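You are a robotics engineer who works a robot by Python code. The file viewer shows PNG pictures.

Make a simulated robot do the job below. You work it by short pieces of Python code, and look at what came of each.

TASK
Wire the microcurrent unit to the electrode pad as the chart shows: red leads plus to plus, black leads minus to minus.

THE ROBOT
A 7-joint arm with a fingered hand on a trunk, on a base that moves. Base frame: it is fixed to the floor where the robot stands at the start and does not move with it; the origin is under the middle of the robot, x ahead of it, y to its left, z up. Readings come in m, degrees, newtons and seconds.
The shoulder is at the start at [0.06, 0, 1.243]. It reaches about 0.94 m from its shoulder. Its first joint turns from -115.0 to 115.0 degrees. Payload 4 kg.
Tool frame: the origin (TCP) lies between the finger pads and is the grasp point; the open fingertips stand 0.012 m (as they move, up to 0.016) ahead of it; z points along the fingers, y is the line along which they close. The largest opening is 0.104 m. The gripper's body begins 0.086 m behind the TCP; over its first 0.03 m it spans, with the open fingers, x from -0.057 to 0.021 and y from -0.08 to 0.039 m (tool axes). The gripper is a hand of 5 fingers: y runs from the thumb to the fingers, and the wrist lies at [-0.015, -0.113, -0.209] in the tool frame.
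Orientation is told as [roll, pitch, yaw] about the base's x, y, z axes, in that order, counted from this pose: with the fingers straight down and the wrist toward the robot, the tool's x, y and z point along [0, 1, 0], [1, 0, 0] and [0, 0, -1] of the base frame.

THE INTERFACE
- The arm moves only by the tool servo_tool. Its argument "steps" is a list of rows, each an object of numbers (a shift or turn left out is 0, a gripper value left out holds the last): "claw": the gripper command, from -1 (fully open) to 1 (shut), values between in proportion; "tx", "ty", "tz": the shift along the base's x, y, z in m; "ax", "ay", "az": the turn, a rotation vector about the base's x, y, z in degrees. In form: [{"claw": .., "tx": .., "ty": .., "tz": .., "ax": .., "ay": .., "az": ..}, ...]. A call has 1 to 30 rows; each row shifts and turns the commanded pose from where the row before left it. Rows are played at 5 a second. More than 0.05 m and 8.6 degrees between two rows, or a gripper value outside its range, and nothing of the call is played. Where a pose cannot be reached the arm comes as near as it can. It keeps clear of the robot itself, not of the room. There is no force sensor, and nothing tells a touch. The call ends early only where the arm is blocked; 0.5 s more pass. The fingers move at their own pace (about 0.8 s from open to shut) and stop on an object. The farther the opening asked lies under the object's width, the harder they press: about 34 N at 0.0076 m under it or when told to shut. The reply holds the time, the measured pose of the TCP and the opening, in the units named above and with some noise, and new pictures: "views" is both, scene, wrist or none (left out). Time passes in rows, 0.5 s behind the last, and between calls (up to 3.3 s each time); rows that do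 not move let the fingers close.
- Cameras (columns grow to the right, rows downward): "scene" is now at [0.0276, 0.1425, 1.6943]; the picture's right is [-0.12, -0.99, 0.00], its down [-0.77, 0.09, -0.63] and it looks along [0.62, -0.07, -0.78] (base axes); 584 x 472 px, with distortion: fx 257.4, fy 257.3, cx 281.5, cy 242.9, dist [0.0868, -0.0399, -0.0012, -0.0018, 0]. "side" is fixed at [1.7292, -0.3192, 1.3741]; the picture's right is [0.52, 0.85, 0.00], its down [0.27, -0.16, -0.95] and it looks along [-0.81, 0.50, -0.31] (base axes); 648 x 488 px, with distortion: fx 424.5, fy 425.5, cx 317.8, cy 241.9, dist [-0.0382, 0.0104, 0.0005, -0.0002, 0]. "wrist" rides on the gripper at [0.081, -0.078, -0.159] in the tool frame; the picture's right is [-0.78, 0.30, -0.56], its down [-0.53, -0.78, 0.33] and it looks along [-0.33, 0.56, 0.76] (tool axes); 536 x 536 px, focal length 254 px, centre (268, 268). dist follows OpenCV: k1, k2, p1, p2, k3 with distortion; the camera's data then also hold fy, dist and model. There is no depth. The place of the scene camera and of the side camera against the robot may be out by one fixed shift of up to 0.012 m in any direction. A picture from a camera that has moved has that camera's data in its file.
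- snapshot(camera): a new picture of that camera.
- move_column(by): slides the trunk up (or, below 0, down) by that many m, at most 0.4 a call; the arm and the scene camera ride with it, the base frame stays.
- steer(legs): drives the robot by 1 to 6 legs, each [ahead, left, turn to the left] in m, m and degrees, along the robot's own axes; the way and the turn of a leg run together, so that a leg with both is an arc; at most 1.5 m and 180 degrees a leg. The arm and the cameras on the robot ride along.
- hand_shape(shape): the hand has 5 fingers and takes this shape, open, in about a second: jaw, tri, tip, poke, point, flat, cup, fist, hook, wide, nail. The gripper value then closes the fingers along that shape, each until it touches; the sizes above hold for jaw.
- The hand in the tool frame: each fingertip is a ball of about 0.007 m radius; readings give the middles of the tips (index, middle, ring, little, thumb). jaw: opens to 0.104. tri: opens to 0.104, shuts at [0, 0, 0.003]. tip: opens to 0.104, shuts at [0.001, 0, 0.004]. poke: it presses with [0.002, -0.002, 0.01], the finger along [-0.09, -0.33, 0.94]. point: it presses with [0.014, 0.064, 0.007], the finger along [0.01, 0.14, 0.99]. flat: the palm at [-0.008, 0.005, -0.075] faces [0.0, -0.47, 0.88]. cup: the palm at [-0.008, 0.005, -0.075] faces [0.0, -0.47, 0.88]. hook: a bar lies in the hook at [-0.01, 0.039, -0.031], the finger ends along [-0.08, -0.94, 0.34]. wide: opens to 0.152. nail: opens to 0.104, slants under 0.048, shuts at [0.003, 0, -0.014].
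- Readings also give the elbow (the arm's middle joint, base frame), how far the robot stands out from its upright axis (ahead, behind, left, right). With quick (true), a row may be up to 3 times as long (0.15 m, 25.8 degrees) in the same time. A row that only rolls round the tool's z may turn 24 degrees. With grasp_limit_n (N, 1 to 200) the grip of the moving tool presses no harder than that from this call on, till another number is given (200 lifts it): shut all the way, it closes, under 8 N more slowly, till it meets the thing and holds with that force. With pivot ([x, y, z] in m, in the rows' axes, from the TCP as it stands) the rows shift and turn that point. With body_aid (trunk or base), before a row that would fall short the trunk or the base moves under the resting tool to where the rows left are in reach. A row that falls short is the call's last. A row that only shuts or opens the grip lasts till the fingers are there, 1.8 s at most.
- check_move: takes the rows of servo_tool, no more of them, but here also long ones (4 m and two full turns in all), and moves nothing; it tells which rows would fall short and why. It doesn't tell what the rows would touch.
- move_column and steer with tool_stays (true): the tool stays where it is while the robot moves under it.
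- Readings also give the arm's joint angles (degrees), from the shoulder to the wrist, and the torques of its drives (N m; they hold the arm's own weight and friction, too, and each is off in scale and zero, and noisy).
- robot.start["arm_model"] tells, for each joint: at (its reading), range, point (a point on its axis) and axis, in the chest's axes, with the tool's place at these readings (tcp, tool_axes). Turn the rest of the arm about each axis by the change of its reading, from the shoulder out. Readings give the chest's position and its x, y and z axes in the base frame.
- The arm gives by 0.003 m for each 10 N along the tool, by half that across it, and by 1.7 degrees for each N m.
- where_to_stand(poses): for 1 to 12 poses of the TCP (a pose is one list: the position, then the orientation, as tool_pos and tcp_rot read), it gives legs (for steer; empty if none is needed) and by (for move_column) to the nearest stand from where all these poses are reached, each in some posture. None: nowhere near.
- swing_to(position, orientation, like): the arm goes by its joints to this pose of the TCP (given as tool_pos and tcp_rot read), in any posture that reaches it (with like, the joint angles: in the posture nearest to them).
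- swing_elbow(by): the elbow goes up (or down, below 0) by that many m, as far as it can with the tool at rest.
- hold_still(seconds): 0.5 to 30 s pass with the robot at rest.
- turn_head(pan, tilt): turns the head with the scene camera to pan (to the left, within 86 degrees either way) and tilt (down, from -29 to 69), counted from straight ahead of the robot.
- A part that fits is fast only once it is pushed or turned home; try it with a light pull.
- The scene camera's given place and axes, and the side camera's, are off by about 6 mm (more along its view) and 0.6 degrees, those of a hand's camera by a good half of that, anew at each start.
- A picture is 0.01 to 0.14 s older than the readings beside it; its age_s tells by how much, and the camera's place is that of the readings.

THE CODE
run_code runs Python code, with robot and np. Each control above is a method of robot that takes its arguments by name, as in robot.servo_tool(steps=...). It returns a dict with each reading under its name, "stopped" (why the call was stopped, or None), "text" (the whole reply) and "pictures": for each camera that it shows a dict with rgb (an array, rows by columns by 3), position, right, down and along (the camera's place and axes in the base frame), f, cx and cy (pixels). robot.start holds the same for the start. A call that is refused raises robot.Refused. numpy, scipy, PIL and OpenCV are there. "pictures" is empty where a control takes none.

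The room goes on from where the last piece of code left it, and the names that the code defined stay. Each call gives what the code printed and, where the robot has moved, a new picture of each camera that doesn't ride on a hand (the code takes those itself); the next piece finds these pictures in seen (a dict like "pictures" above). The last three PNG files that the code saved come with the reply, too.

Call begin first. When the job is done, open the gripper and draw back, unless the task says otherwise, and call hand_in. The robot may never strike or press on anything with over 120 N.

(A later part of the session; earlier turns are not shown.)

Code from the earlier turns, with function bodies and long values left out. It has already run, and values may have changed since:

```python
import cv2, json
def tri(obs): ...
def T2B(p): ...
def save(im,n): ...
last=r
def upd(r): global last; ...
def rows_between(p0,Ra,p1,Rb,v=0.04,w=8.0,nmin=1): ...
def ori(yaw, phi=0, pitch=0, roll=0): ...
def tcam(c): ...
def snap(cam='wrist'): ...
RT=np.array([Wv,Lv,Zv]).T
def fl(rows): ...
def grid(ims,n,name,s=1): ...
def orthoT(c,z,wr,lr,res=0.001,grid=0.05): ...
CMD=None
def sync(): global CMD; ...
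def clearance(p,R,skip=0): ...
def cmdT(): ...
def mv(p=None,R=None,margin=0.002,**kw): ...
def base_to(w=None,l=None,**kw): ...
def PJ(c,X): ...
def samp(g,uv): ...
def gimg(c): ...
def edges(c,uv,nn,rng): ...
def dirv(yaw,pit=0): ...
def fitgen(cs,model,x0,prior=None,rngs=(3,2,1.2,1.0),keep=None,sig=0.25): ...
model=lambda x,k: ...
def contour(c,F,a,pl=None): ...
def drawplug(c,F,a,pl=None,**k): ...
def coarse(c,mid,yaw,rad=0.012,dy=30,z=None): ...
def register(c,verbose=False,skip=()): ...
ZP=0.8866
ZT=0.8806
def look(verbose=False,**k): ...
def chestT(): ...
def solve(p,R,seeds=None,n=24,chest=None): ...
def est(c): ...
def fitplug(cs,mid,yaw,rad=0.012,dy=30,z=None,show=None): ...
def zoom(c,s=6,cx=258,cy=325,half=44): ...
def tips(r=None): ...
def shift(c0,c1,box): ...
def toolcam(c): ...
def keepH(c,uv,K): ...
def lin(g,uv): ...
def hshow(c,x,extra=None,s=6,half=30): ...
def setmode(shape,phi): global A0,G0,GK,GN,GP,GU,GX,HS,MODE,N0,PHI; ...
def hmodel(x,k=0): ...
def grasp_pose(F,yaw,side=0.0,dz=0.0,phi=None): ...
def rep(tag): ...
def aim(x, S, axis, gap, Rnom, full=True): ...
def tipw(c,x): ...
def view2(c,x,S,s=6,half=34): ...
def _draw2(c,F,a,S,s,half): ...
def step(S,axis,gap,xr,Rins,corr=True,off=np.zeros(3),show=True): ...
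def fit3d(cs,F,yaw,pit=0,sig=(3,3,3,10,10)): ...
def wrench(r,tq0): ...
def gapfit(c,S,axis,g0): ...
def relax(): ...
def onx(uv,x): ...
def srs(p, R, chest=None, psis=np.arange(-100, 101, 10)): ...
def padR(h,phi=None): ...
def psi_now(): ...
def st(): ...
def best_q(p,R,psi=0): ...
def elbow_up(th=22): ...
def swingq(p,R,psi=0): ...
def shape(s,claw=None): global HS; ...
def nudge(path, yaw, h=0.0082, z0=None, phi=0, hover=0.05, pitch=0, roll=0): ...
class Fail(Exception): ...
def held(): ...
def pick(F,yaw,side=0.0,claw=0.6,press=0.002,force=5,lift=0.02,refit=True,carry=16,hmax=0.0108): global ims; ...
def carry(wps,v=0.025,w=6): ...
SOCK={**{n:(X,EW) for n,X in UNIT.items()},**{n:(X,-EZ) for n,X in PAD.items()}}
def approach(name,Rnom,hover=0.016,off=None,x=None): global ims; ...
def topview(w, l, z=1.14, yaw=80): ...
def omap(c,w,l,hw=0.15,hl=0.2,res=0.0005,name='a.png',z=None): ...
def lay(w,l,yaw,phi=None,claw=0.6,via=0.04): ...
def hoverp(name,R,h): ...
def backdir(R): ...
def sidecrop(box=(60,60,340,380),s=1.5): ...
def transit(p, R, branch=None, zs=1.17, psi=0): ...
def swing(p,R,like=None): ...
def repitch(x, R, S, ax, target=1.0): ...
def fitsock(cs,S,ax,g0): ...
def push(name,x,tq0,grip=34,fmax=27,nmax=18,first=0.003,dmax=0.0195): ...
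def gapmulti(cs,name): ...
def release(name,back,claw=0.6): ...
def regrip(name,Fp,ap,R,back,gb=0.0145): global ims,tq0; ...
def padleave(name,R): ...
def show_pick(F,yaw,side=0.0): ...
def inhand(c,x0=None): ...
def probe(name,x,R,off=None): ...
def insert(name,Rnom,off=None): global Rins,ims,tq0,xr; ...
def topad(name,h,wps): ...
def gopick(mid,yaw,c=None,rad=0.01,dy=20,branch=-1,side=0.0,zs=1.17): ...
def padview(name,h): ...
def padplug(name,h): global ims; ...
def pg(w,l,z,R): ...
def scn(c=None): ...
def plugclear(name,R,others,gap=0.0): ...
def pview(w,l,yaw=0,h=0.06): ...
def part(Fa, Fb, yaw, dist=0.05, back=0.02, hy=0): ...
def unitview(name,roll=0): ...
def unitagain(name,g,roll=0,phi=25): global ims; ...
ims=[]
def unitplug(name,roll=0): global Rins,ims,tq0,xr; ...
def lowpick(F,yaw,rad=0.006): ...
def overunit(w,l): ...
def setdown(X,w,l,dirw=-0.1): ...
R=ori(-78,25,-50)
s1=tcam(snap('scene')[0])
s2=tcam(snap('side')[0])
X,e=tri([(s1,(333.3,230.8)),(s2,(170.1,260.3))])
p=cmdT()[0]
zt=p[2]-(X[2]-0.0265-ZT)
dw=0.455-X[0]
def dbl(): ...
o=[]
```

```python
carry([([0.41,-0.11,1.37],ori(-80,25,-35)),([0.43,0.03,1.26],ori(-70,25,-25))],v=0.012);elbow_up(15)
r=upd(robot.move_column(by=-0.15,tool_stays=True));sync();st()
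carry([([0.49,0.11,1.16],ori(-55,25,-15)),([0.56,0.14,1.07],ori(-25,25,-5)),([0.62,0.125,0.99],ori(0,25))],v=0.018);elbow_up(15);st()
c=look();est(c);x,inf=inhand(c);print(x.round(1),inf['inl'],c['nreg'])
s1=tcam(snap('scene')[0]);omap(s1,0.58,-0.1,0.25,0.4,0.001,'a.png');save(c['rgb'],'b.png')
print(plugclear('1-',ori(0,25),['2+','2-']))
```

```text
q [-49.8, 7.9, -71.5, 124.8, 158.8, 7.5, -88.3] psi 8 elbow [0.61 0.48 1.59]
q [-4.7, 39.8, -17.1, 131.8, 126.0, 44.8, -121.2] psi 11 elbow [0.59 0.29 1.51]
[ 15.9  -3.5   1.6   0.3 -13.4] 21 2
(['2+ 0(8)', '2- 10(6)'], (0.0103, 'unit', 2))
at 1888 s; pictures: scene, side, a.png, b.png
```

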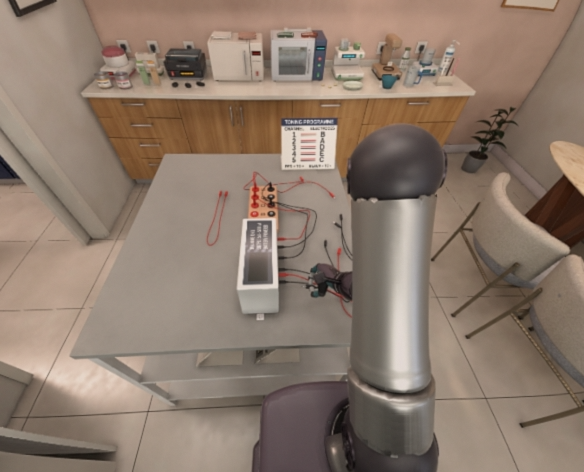

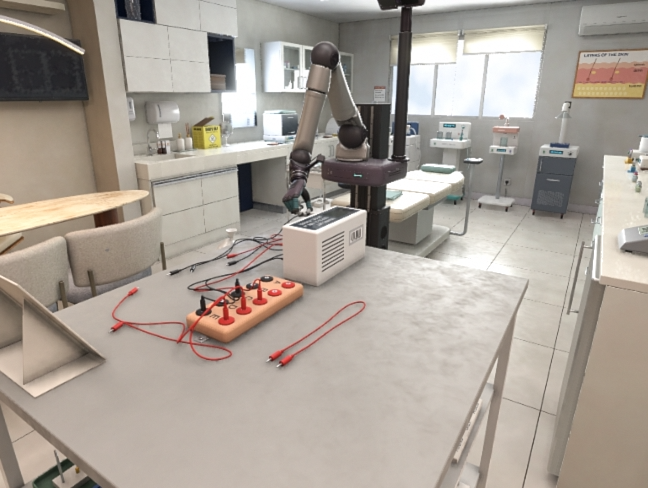

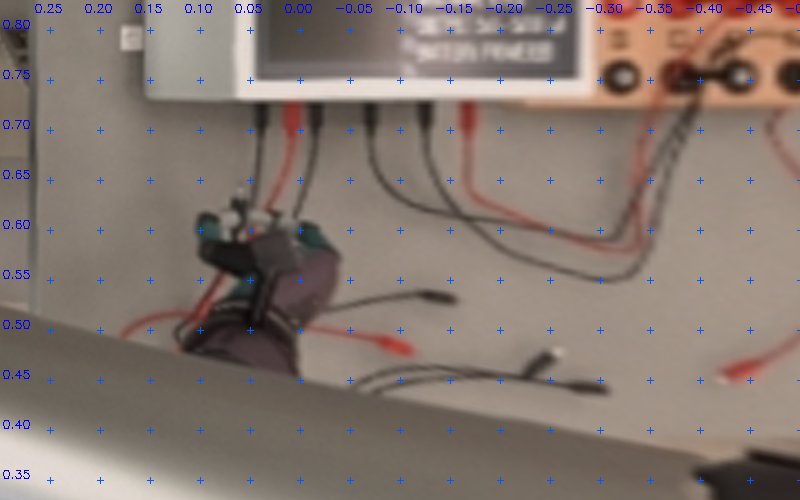

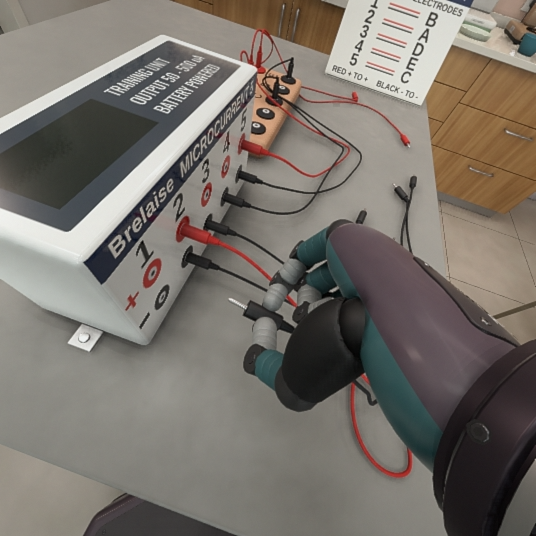

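```python
print(plugclear('1-',ori(0,25,0,-12),['2+','2-']),plugclear('1-',ori(0,12,0,-12),['2+','2-']))
print(unitplug('1-',-12));st()
```

```text
(['2+ 4(7)', '2- 15(6)'], (0.0103, 'unit', 2)) (['2+ 3(7)', '2- 15(6)'], (0.0066, 'unit', 9))
Traceback (most recent call last):
  File "code157", line 2, in <module>
    print(unitplug('1-',-12));st()
          ~~~~~~~~^^^^^^^^^^
  File "code132", line 11, in unitplug
    finally: grid(ims,5,'a.png',0.9)
             ~~~~^^^^^^^^^^^^^^^^^^^
  File "code13", line 29, in grid
    im=np.vstack([np.hstack(ims[i:i+n]) for i in range(0,len(ims),n)])
ValueError: need at least one array to concatenate
at 1890 s; pictures: scene, side
```

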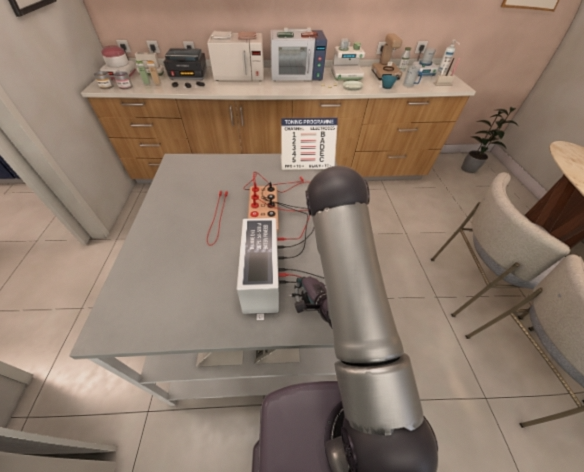

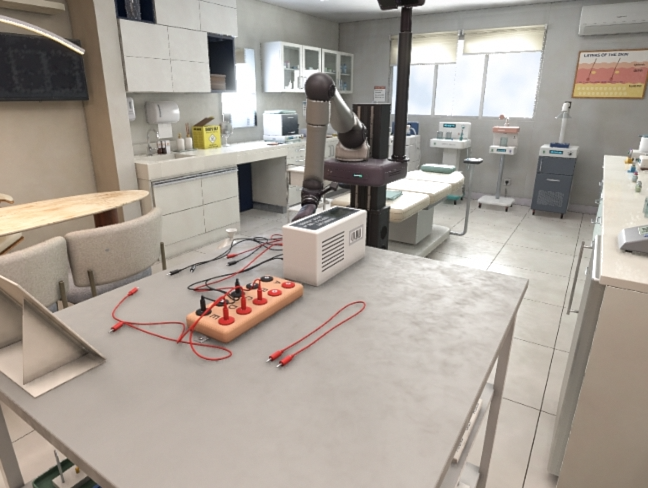

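```python
st();print(*tips(),cmdT()[0])
c=look();est(c);x,inf=inhand(c);print(x.round(1),inf['inl'],c['nreg'])
S,ax=SOCK['1-'];p,R=aim(x,S,ax,0.016,ori(0,25,0,-12));print(p,clearance(p,R,2),clearance(p+0.03*ax,R,2))
p0,Ra=CMD;print(robot.check_move(steps=fl(rows_between(p0,Ra,T2B(p),RT@R,0.015,8)))['text'])
save(hshow(c,x),'a.png');save(c['rgb'],'b.png')
```

```text
q [-9.9, 61.4, -12.3, 128.8, 153.5, 67.7, -142.8] psi 13 elbow [0.62 0.2  1.41]
[  4.4   8.2 -14.1] [  2.9 -13.  -14.9] [0.6579 0.1104 0.915 ]
[ 16.   -3.5   1.5   1.4 -10. ] 23 2
[0.6705 0.1072 0.9099] (0.037, 'table', 2) (0.01, 'unit', 6)
would fall short: row 2 (row 2: joint 5 at its end (1 is at the shoulder); short by 0.004 m and 3.0 degrees; another posture of the arm reaches the last pose; with body_aid the robot looks for a place from which the rows are in reach)
fingertips at the last pose, as now bent (base frame): [[0.564, 0.378, 0.925], [0.535, 0.384, 0.962], [0.518, 0.378, 0.964], [0.506, 0.374, 0.965], [0.553, 0.396, 0.922]]
at 1890 s; pictures: scene, side, a.png, b.png
```

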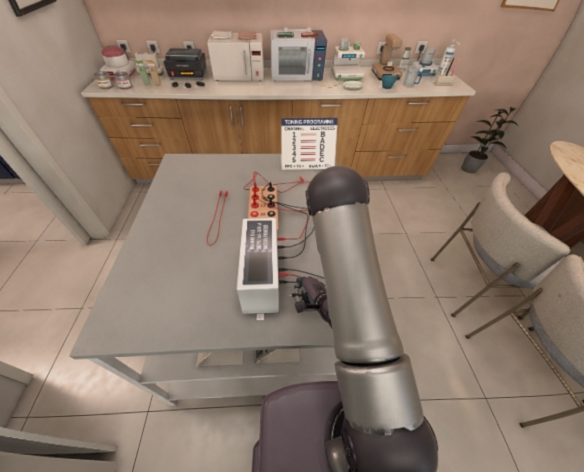

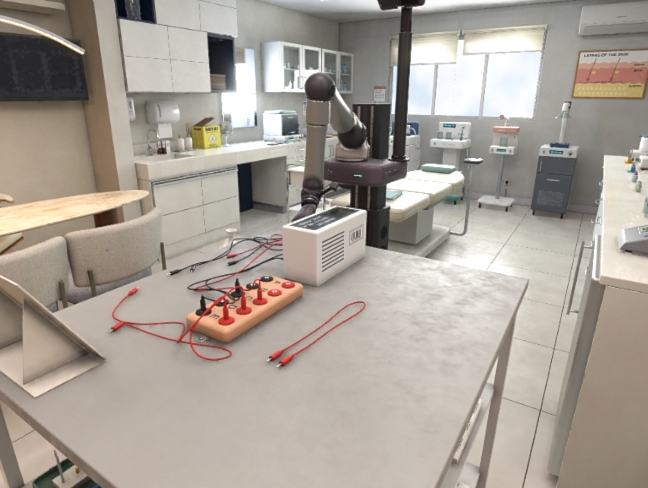

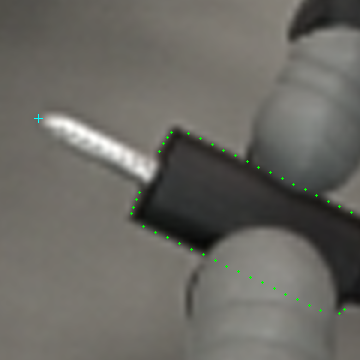

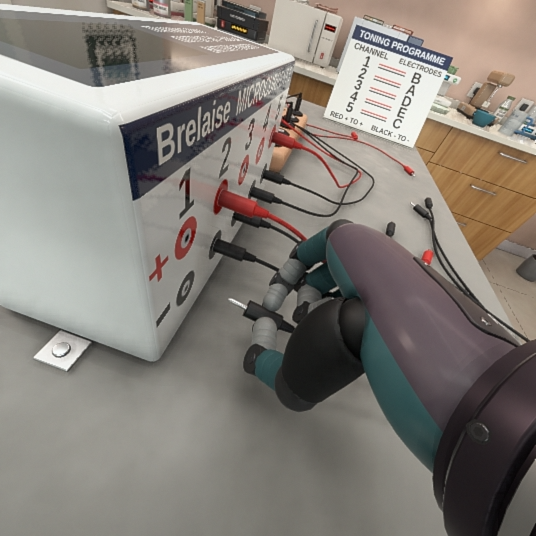

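```python
pc,Rc_=chestT()
for w_,l_ in[(0.58,0.567),(0.70,0.62),(0.78,0.65),(0.85,0.65)]:
    print(w_,l_,[(o[0],o[1].round().tolist(),round(o[3])) for o in srs(p+0.03*ax,R,chest=(np.array([w_,l_,pc[2]]),Rc_),psis=[0,15]) if o[1][5]>0])
base_to(w=0.78,l=0.64,tool_stays=True);st();print(*tips(),cmdT()[0])
```

```text
0.58 0.567 []
0.7 0.62 [(0, [11.0, 57.0, 0.0, 120.0, 149.0, 48.0, -159.0], 13), (15, [-4.0, 59.0, -16.0, 120.0, 148.0, 55.0, -145.0], 16)]
0.78 0.65 [(0, [22.0, 58.0, 0.0, 110.0, 132.0, 43.0, -151.0], 21), (15, [8.0, 60.0, -16.0, 110.0, 133.0, 52.0, -139.0], 31)]
0.85 0.65 [(0, [31.0, 60.0, 0.0, 104.0, 117.0, 42.0, -143.0], 29), (15, [18.0, 61.0, -16.0, 104.0, 121.0, 52.0, -135.0], 37)]
base [0.7771 0.6414 1.243 ] -66.3
q [10.7, 65.8, -25.7, 105.0, 121.0, 66.7, -123.1] psi 26 elbow [0.71 0.27 1.39]
[  4.4   8.2 -14.1] [  2.9 -13.  -14.9] [0.6583 0.1101 0.9141]
at 1895 s; pictures: scene, side
```

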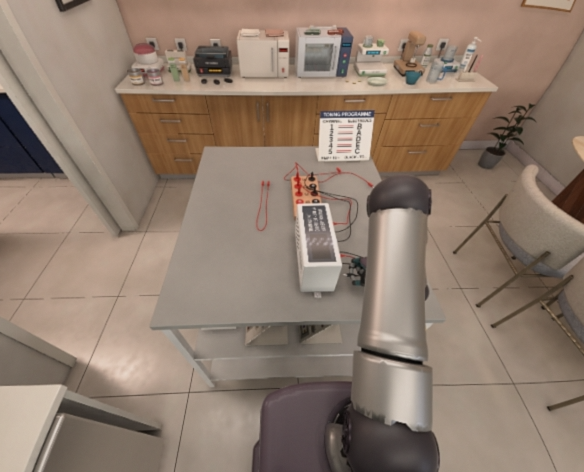

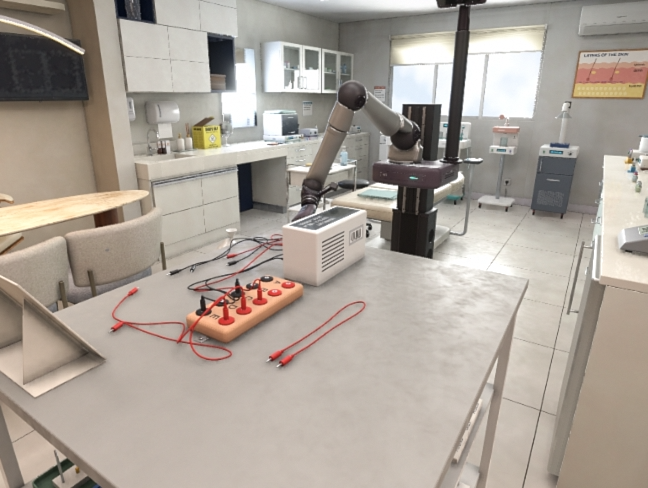

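```python
_grid=grid
def grid(ims,n,name,s=1):
    if len(ims): _grid(ims,n,name,s)
c=look();est(c)
print(unitplug('1-',-12));st()
```

```text
1- x [16.6 -3.6  1.4  6.3 -7.2] aim err [-1.8  0.9 -0.5] -> tip [1.9 2.8 3.8] dx [ -0.1   1.3   3.6  -7.2 -14.8] 20 F [ 0.7  0.3 -0.2] reg 0
Traceback (most recent call last):
  File "code160", line 5, in <module>
    print(unitplug('1-',-12));st()
          ~~~~~~~~^^^^^^^^^^
  File "code132", line 9, in unitplug
    p,R_=cmdT();go(p-0.012*ax,R_,v=0.004,check=False);raise Fail('missed')
                                                      ^^^^^^^^^^^^^^^^^^^^
Fail: missed
at 1901 s; pictures: scene, side, a.png
```

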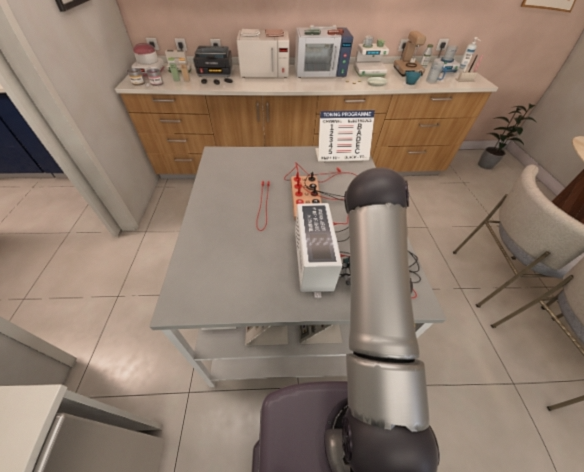

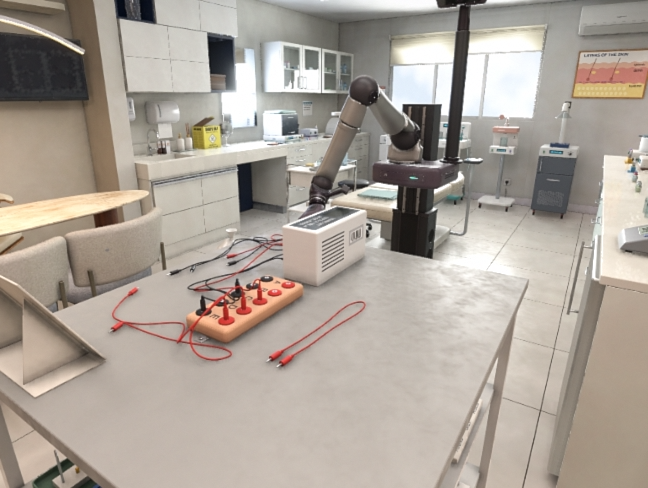

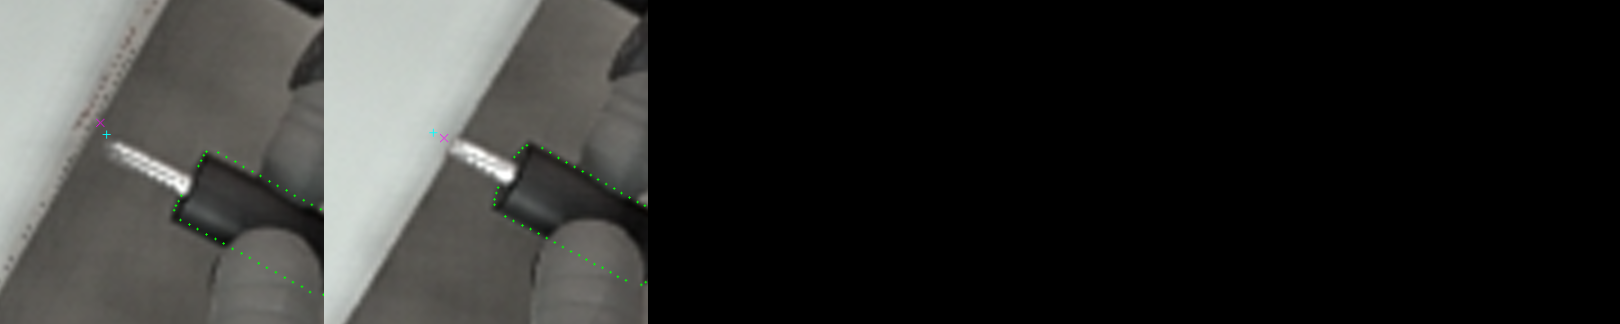

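```python
p,R=cmdT();mv(p+[-0.012,0,0],R,v=0.008)
o=[]
for i in range(3):
    c=look();x,inf=inhand(c);print(x.round(1),inf['inl'],c['nreg'],*tips());o.append(hshow(c,x))
est(c);o.append(zoom(c,4,half=45,cy=312));grid(o,4,'a.png');save(c['rgb'],'b.png')
```

```text
[ 16.3  -3.7   1.9  -0.3 -13.9] 21 0 [  3.7   7.9 -13. ] [  3.2 -13.1 -14.9]
[ 16.3  -3.7   1.8  -0.3 -13.9] 21 0 [  3.7   7.9 -13. ] [  3.2 -13.1 -14.9]
[ 16.4  -3.6   2.   -0.2 -13.7] 22 0 [  3.7   7.9 -13. ] [  3.2 -13.1 -14.9]
at 1902 s; pictures: scene, side, a.png, b.png
```

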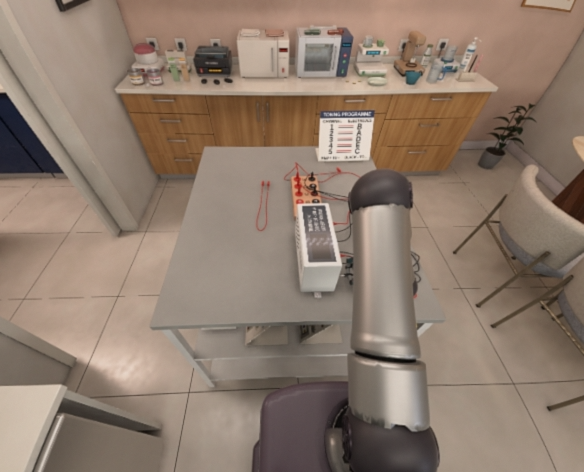

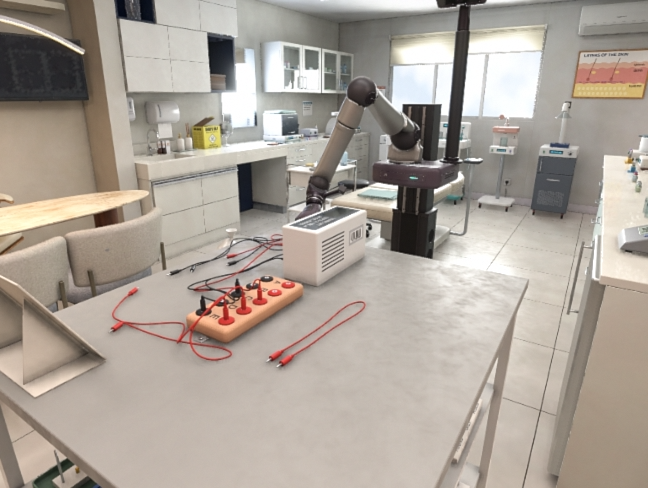

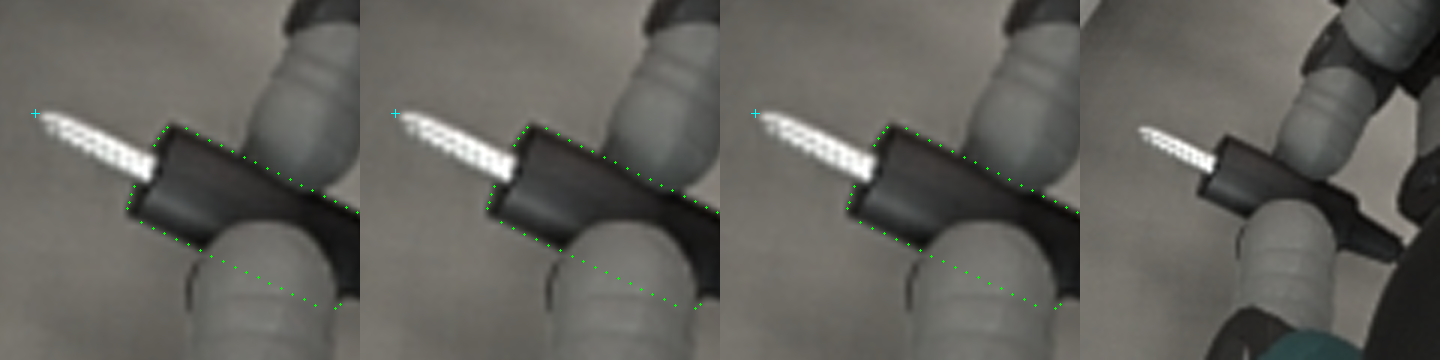

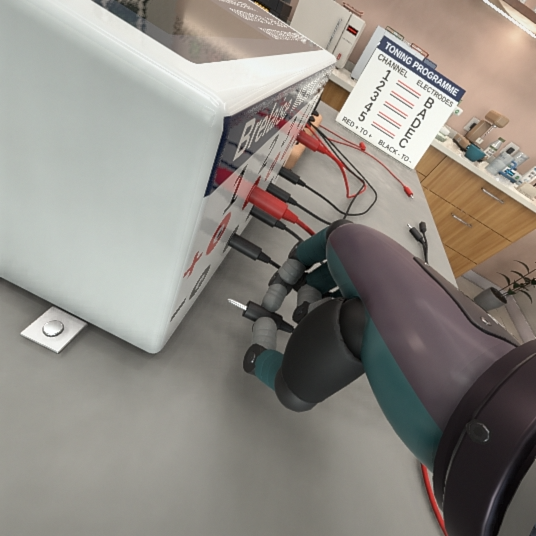

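```python
R=ori(0,25)
carry([(pg(0.635,0.15,0.93,R),R),(pg(0.63,0.175,0.915,R),R)],v=0.012);st()
lay(0.635,0.175,0,via=0.015)
p,R=cmdT();mv(p+[-0.03,0,0.02],R);c=look();est(c)
F,yaw,inf=fitplug([c],np.array([0.638,0.175,ZP]),0,0.02,25)
omap(c,0.6,0.15,0.12,0.12,0.0004,'b.png')
```

```text
q [13.1, 64.3, -29.2, 107.8, 108.9, 62.9, -115.5] psi 28 elbow [0.7  0.28 1.39]
plug [0.6505 0.1863 0.8866] yaw 14.7 score 0.82 44 39 med 0.20
at 1911 s; pictures: scene, side, b.png
```

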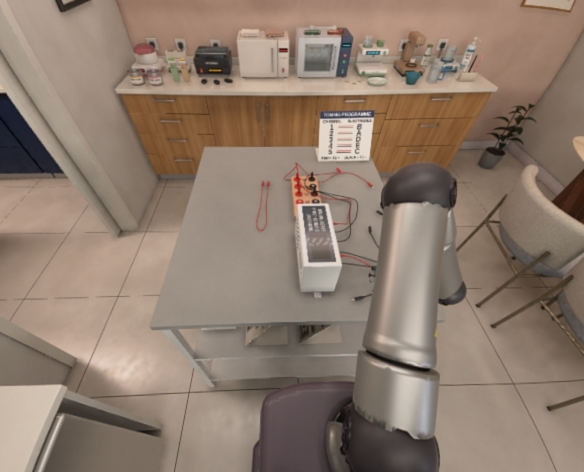

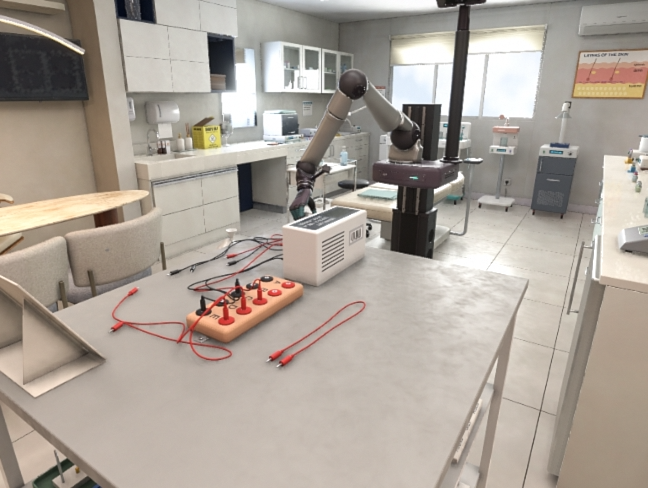

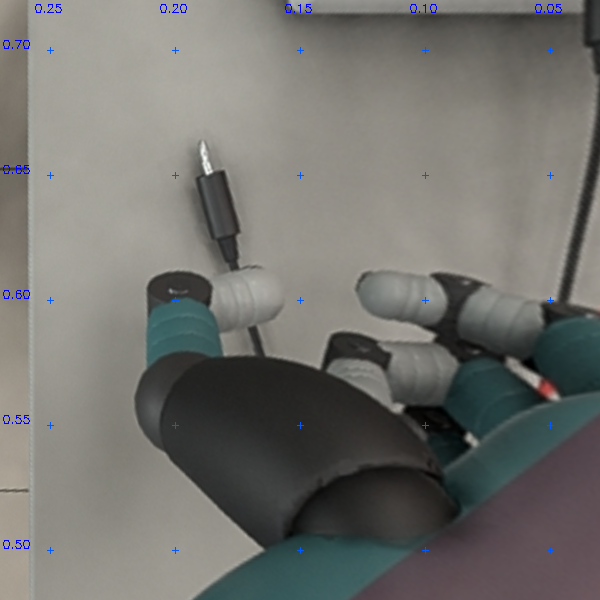

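```python
x=lowpick(F,yaw);grid(ims,3,'b.png');st()
R=ori(0,25);carry([(pg(0.64,0.15,0.93,R),R)],v=0.012)
print(unitplug('1-',-12));st()
```

```text
q [14.2, 60.3, -34.4, 100.7, 90.6, 70.7, -111.2] psi 30 elbow [0.69 0.29 1.41]
plug [0.6498 0.1867 0.8866] yaw 14.7 score 0.81 44 41 med 0.15
refit [ 0.3 -0.2] -0.1 35; tips 7.3 mm up; inhand [15.5 -2.2  0.8 -2.3 -0.2] 25 [  4.3   9.5 -13.6] [  3.  -12.6 -15.2]
q [13.5, 67.0, -30.1, 101.9, 98.0, 67.2, -118.6] psi 30 elbow [0.69 0.27 1.38]
1- x [15.5 -2.2  0.9 -2.1 -0.1] aim err [-2.9  0.3 -0.3] -> tip [ 3.9 -0.8 -0.4] dx [-0.3  0.2  0.4  1.7  0.1] 25 F [ 2.   0.  -0.8] reg 0
push 8.7/5(1.3) 9.7/7(1.2) 9.8/9(0.7) 11.1/12(1.2) 11.3/14(1.0) 12.6/15(1.3) 13.9/17(0.5) F [17. -5. -2.]
1- gap 6.7 tilt 0.8 1.2 [(np.float64(-1.4), 32), (np.float64(6.7), 44), (np.float64(6.7), 44)]
[16.4 -0.9  0.3  0.7 -0.9] 26 [  2.1   9.1 -13.1] [  4.5 -11.8 -15.9]
push 8.4/4(0.7) 9.2/7(0.1) 10.8/8(0.6) 14.4/7(0.2)* 14.6/7(1.1) F [7. 2. 2.]
1- gap 0.5 tilt 1.6 1.2 [(np.float64(0.5), 39), (np.float64(1923.8), 0), (np.float64(391.7), 0)]
(True, np.float64(0.5011600969322538))
q [10.8, 58.9, -24.1, 108.9, 118.6, 63.3, -121.8] psi 22 elbow [0.71 0.29 1.42]
at 1955 s; pictures: scene, side, b.png, a.png
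```

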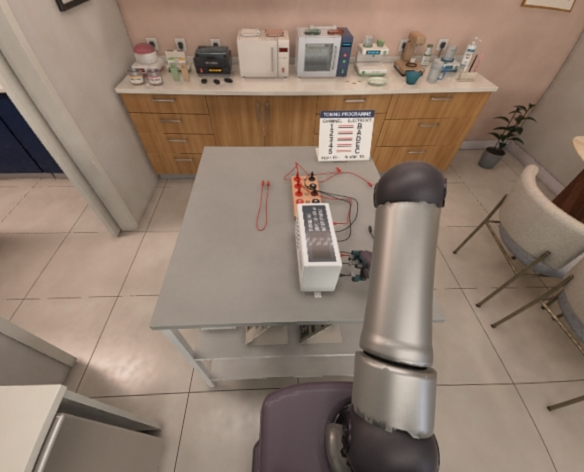

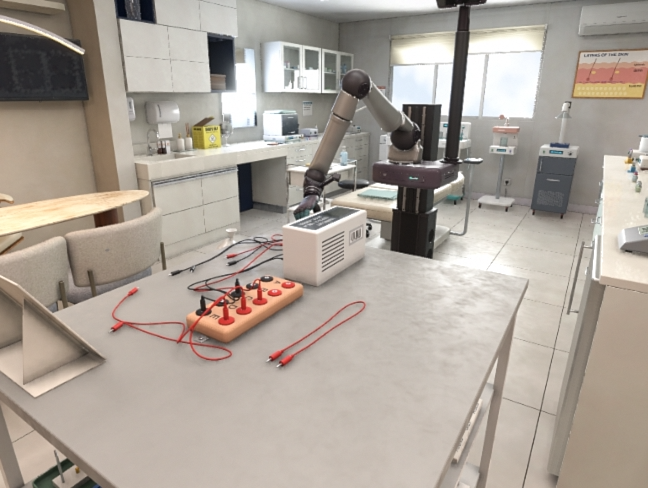

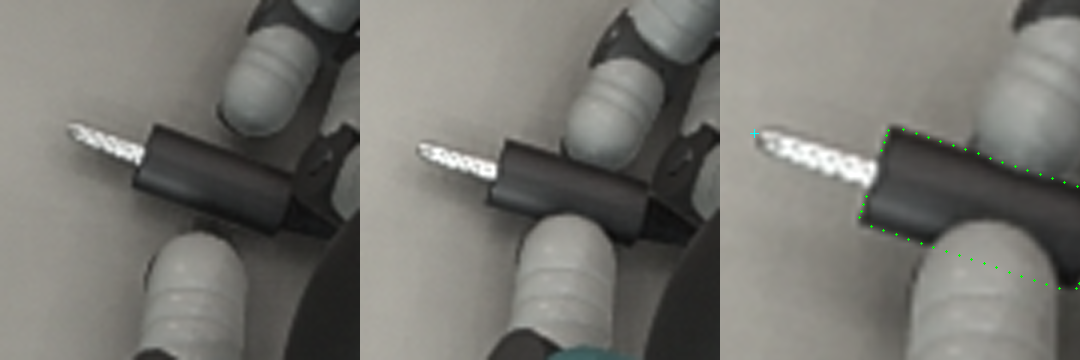

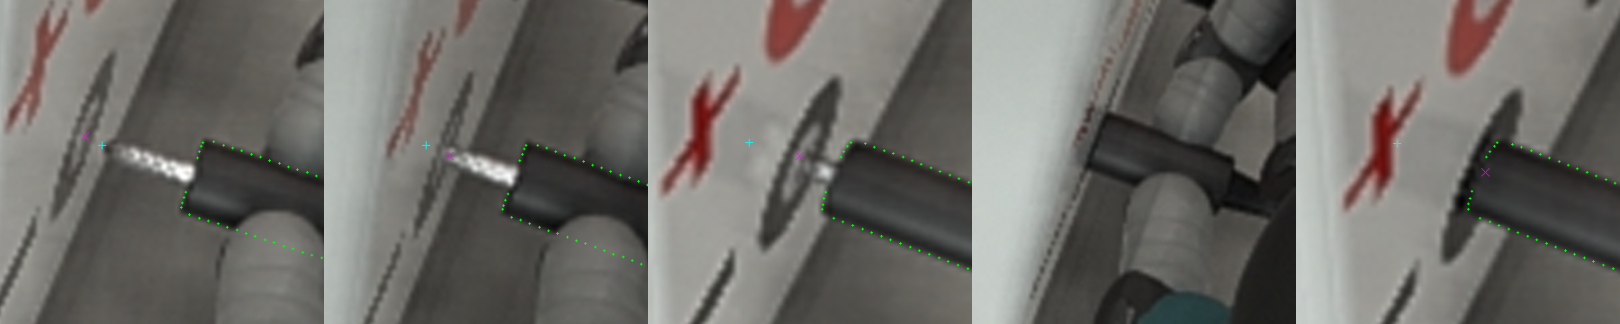

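```python
p,R=cmdT();mv(p+[-0.03,-0.05,0.2],R);elbow_up();st()
shape('point')
base_to(w=1.0,l=0.565)
pp=np.array([0.96,-0.15,1.15]);R=ori(0,0);swing(pp,R,[o for o in srs(pp,R,psis=[0]) if o[1][1]>0 and abs(o[1][4])<90][0][1]);st()
c=pview(0.96,-0.27,0,h=0.12);st()
omap(c,1.0,-0.3,0.12,0.22,0.0005,'a.png')
```

```text
q [6.0, 35.9, -33.5, 100.7, 92.0, 58.8, -87.4] psi 19 elbow [0.75 0.38 1.53]
base [0.9992 0.5634 1.2424] -66.3
q [3.6, 40.3, -1.0, 74.7, 8.4, 28.3, -11.6] psi 1 elbow [0.98 0.28 1.51]
q [5.8, 62.0, 1.6, 62.2, 8.7, 19.2, -14.3] psi -1 elbow [0.96 0.2  1.41]
at 1966 s; pictures: scene, side, a.png
```

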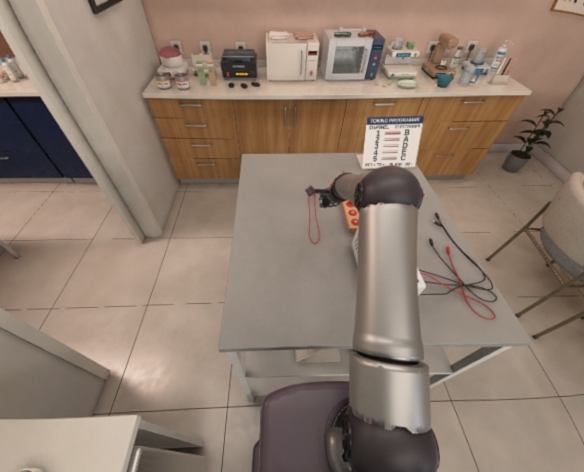

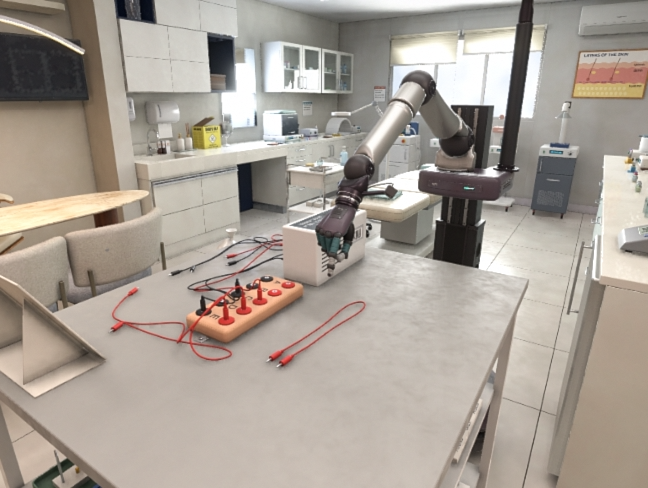

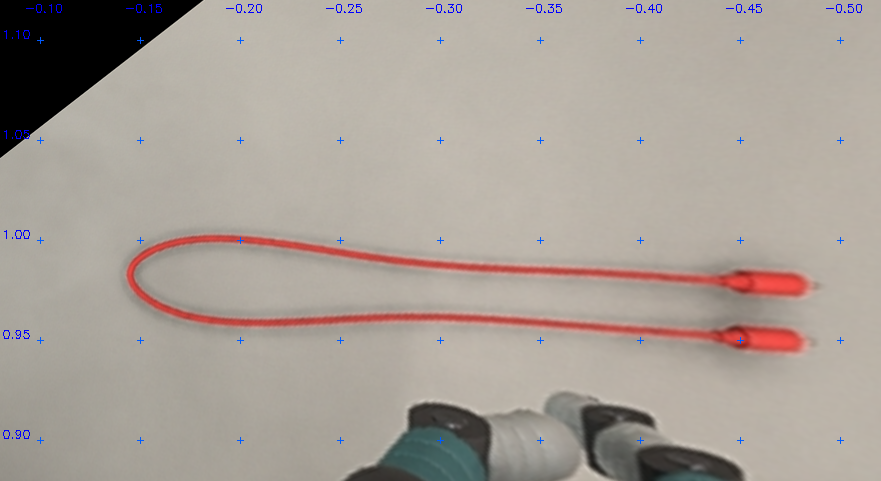

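```python
c0,c1=nudge([(0.9858,-0.30),(1.06,-0.25),(1.12,-0.10),(1.13,0.05),(1.12,0.15)],0,h=0.0062)
p,R=cmdT();mv(p+[-0.12,-0.05,0.09],R);c=look();est(c);st()
save(np.hstack([orthoT(k,ZP,(0.85,1.25),(-0.35,0.2),0.0009,0.05) for k in(c,)]),'a.png')
```

```text
q [3.5, 20.5, -2.5, 141.5, -15.5, -19.6, 9.3] psi 1 elbow [0.99 0.38 1.57]
at 1986 s; pictures: scene, side, a.png
```

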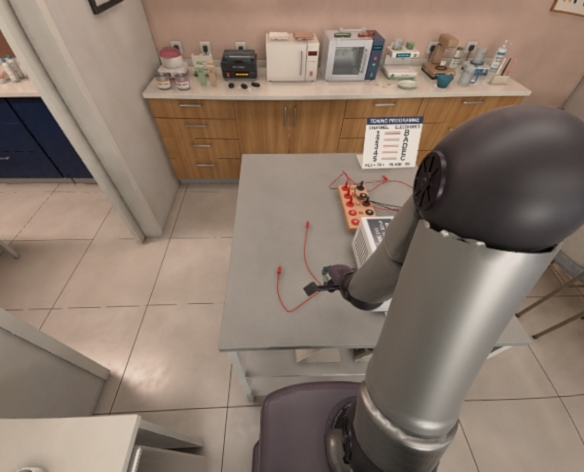

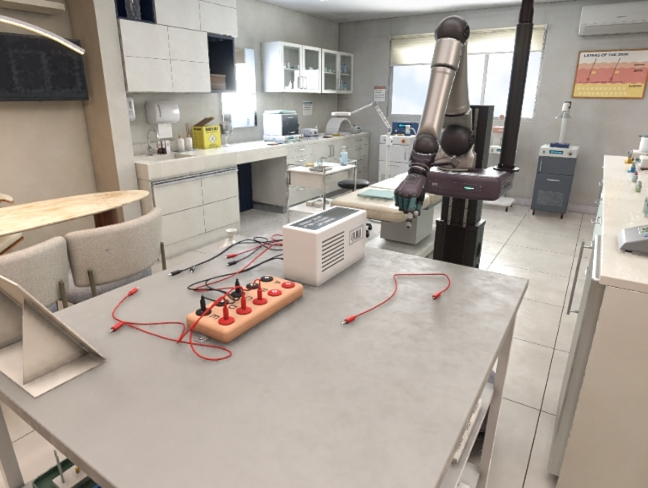

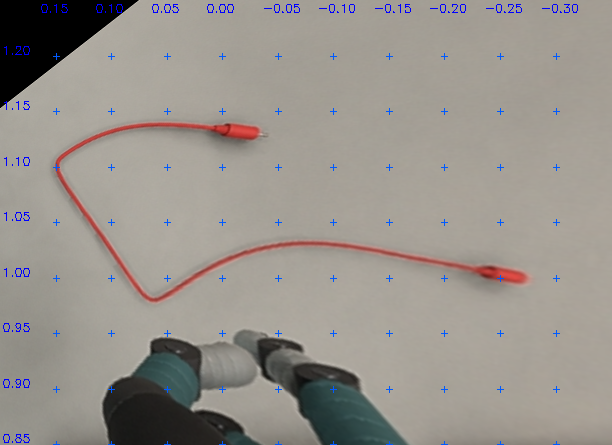

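```python
x=gopick(np.array([1.132,-0.018,ZP]),-97,c=c);st();grid(ims,3,'b.png')
carry([([1.11,-0.03,1.06],ori(-95,25,-15)),([1.08,-0.08,1.25],ori(-90,25,-30)),([1.04,-0.16,1.42],ori(-90,25,-40))],v=0.025);st()
s1,s2=overunit(0.50,-0.28)
save(np.hstack([cv2.resize(s1['rgb'][190:310,270:390],None,fx=4,fy=4,interpolation=cv2.INTER_CUBIC),cv2.resize(s2['rgb'][200:320,150:270],None,fx=4,fy=4,interpolation=cv2.INTER_CUBIC)]),'c.png')
omap(s1,0.58,-0.1,0.25,0.4,0.001,'a.png')
```

```text
plug [ 1.1304 -0.0277  0.8866] yaw -97.4 score 0.78 44 44 med 0.09
plug [ 1.1302 -0.0267  0.8866] yaw -97.6 score 0.83 44 43 med 0.09
refit [-0.1  0.5] -0.4 29; tips 7.6 mm up; inhand [14.  -2.2  0.9 -3.   0.9] 25 [  3.9   9.1 -14.1] [  1.9 -12.3 -14.8]
q [-33.6, 67.3, -1.9, 81.8, 125.8, -54.4, -0.6] psi 2 elbow [1.17 0.23 1.38]
q [-30.1, 25.8, -15.4, 75.6, 113.4, -51.9, -17.5] psi 7 elbow [1.07 0.37 1.56]
base [0.8195 0.5685 1.3898] -66.8
base [0.5811 0.5651 1.3911] -66.5
q [-7.8, 45.1, -7.0, 39.2, 131.7, -50.6, -48.8] psi 5 elbow [0.6  0.26 1.64]
at 2048 s; pictures: scene, side, b.png, c.png, a.png
```

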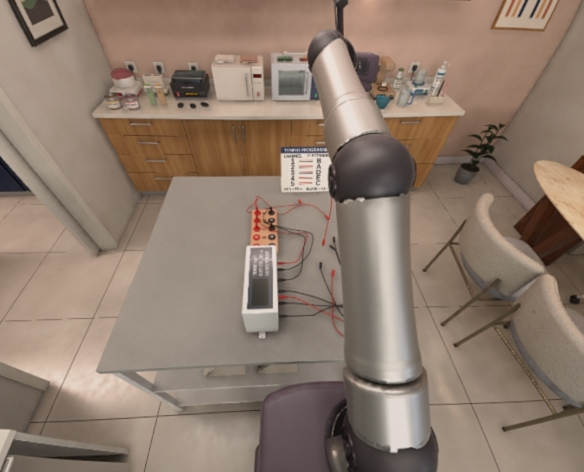

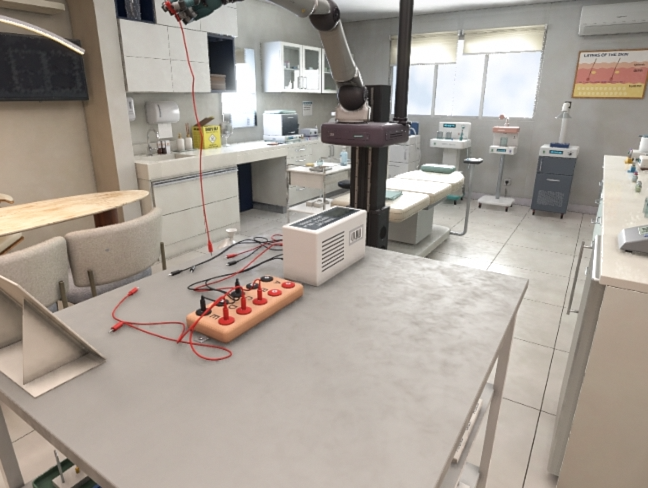

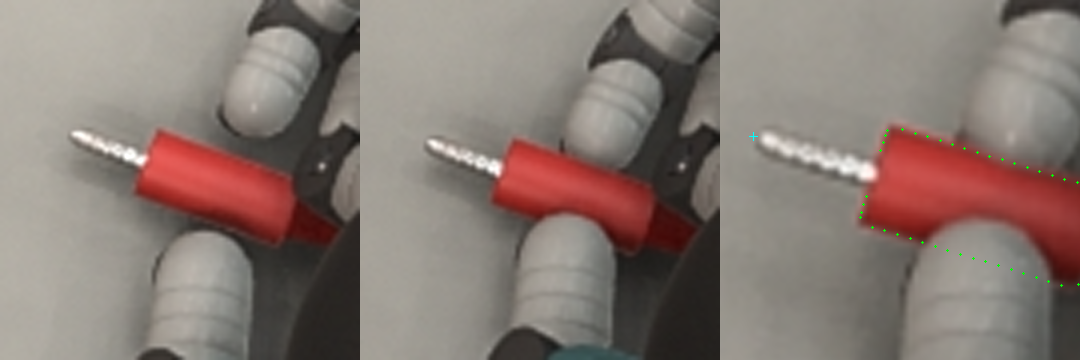

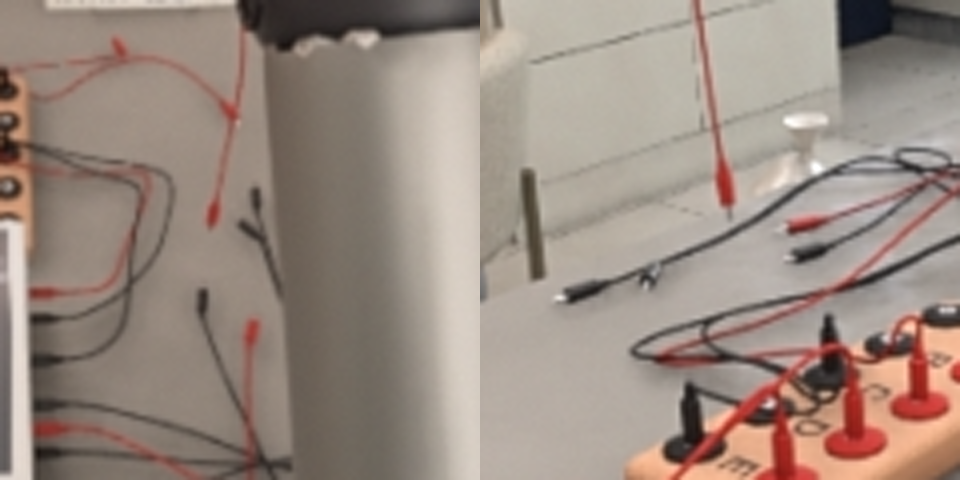

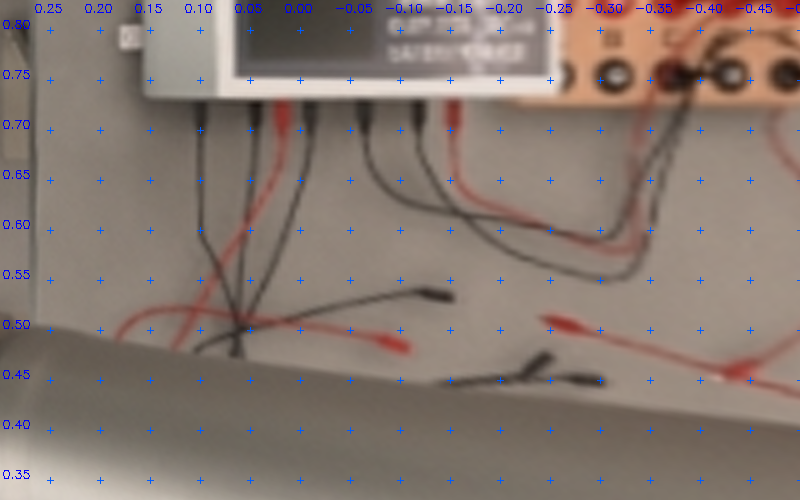

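```python
X,e=tri([(s1,(322.8,243.1)),(s2,(211.1,246.1))]);print(X,e)
p=cmdT()[0];zt=p[2]-(X[2]-0.0265-ZT);print(zt);R=ori(-85,25,-42)
p[:2]+=np.array([0.522,-0.24])-X[:2]
carry([([p[0],p[1],zt+0.02],R)],v=0.008);upd(robot.hold_still(seconds=1.5));o=[]
carry([([p[0],p[1],zt+0.004],R),([p[0],p[1]+0.035,zt-0.008],R)],v=0.006);o.append(sidecrop((170,220,270,300),4))
carry([([p[0]-0.005,p[1]+0.09,zt-0.022],R)],v=0.008);o.append(sidecrop((170,220,270,300),4))
carry([([p[0]-0.015,p[1]+0.15,zt-0.06],R)],v=0.008);o.append(sidecrop((170,220,270,300),4))
carry([([p[0]-0.025,p[1]+0.25,zt-0.16],ori(-80,25,-35))],v=0.012);elbow_up(10);o.append(sidecrop((170,220,270,300),4))
save(np.hstack(o),'b.png');print(cmdT()[0]);st()
s1=tcam(snap('scene')[0]);omap(s1,0.58,-0.1,0.25,0.4,0.001,'a.png')
```

```text
[ 0.5189 -0.2041  0.9664] [0.007389772419230582, 0.007389772419230388]
1.5207415404505142
[ 0.4781 -0.0668  1.363 ]
q [-15.5, 23.3, -20.2, 115.9, 47.5, -27.6, 45.1] psi 8 elbow [0.61 0.37 1.71]
at 2068 s; pictures: scene, side, b.png, a.png
```

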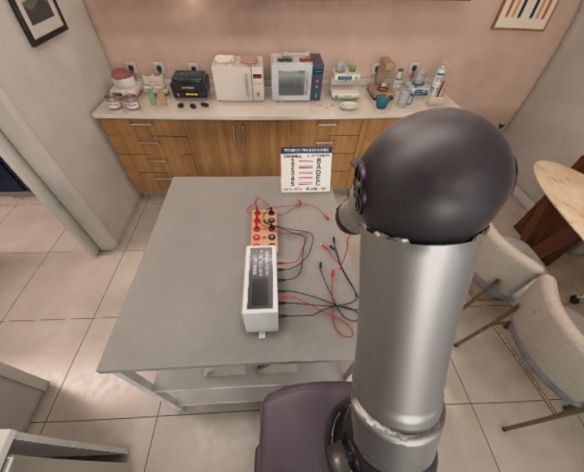

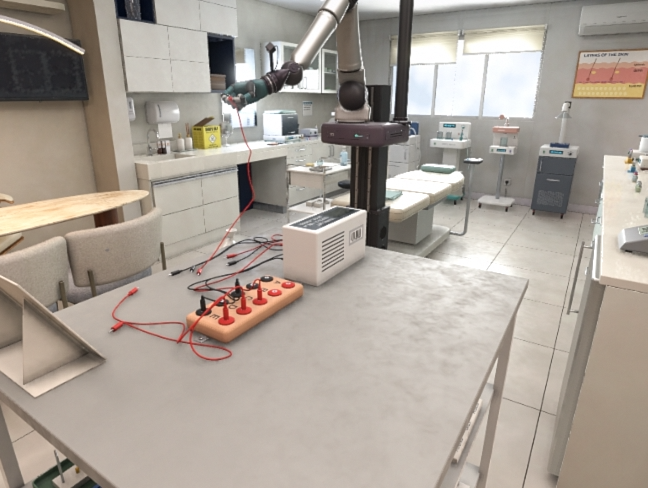

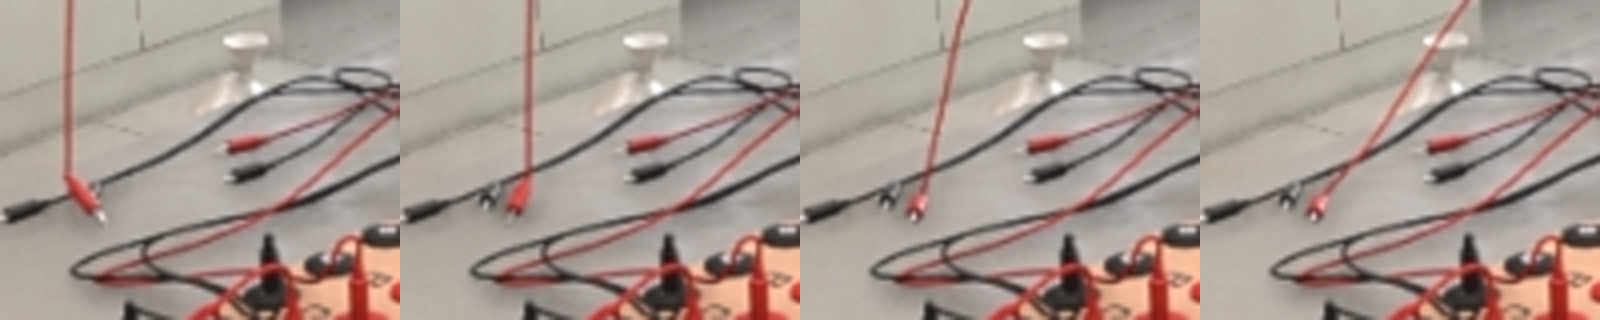

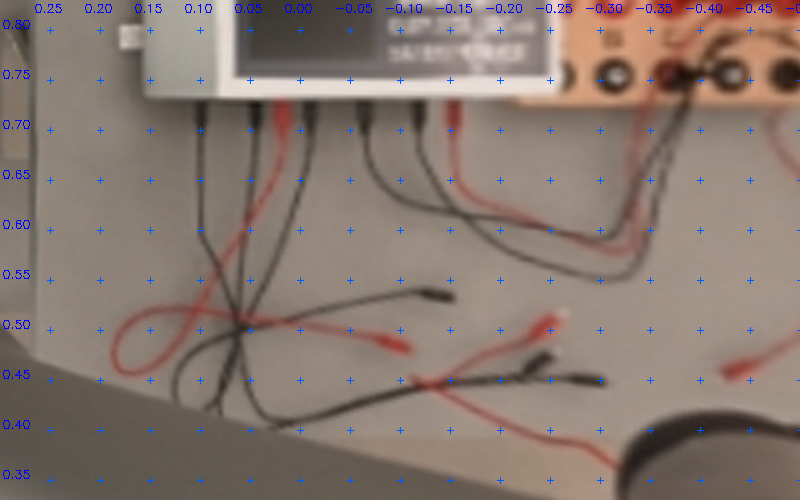

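```python
carry([([0.52,0.05,1.27],ori(-70,25,-25))],v=0.012);elbow_up(15)
r=upd(robot.move_column(by=-0.15,tool_stays=True));sync();st()
base_to(w=0.72,l=0.62,tool_stays=True)
carry([([0.53,0.13,1.17],ori(-55,25,-15)),([0.57,0.17,1.08],ori(-25,25,-5)),([0.62,0.15,1.01],ori(0,25))],v=0.018);elbow_up(15);st()
c=look();est(c);x,inf=inhand(c);print(x.round(1),inf['inl'],c['nreg'])
s1=tcam(snap('scene')[0]);omap(s1,0.58,-0.1,0.25,0.4,0.001,'a.png');save(c['rgb'],'b.png')
```

```text
q [-19.3, -6.0, -18.3, 129.5, 87.1, -21.6, -12.5] psi -2 elbow [0.57 0.54 1.59]
base [0.7181 0.6192 1.2409] -66.7
q [35.3, 38.7, 4.0, 118.3, -91.2, -35.9, 72.7] psi -3 elbow [0.58 0.39 1.52]
[14.9 -2.9  1.5  0.8 -8.5] 22 1
at 2090 s; pictures: scene, side, a.png, b.png
```

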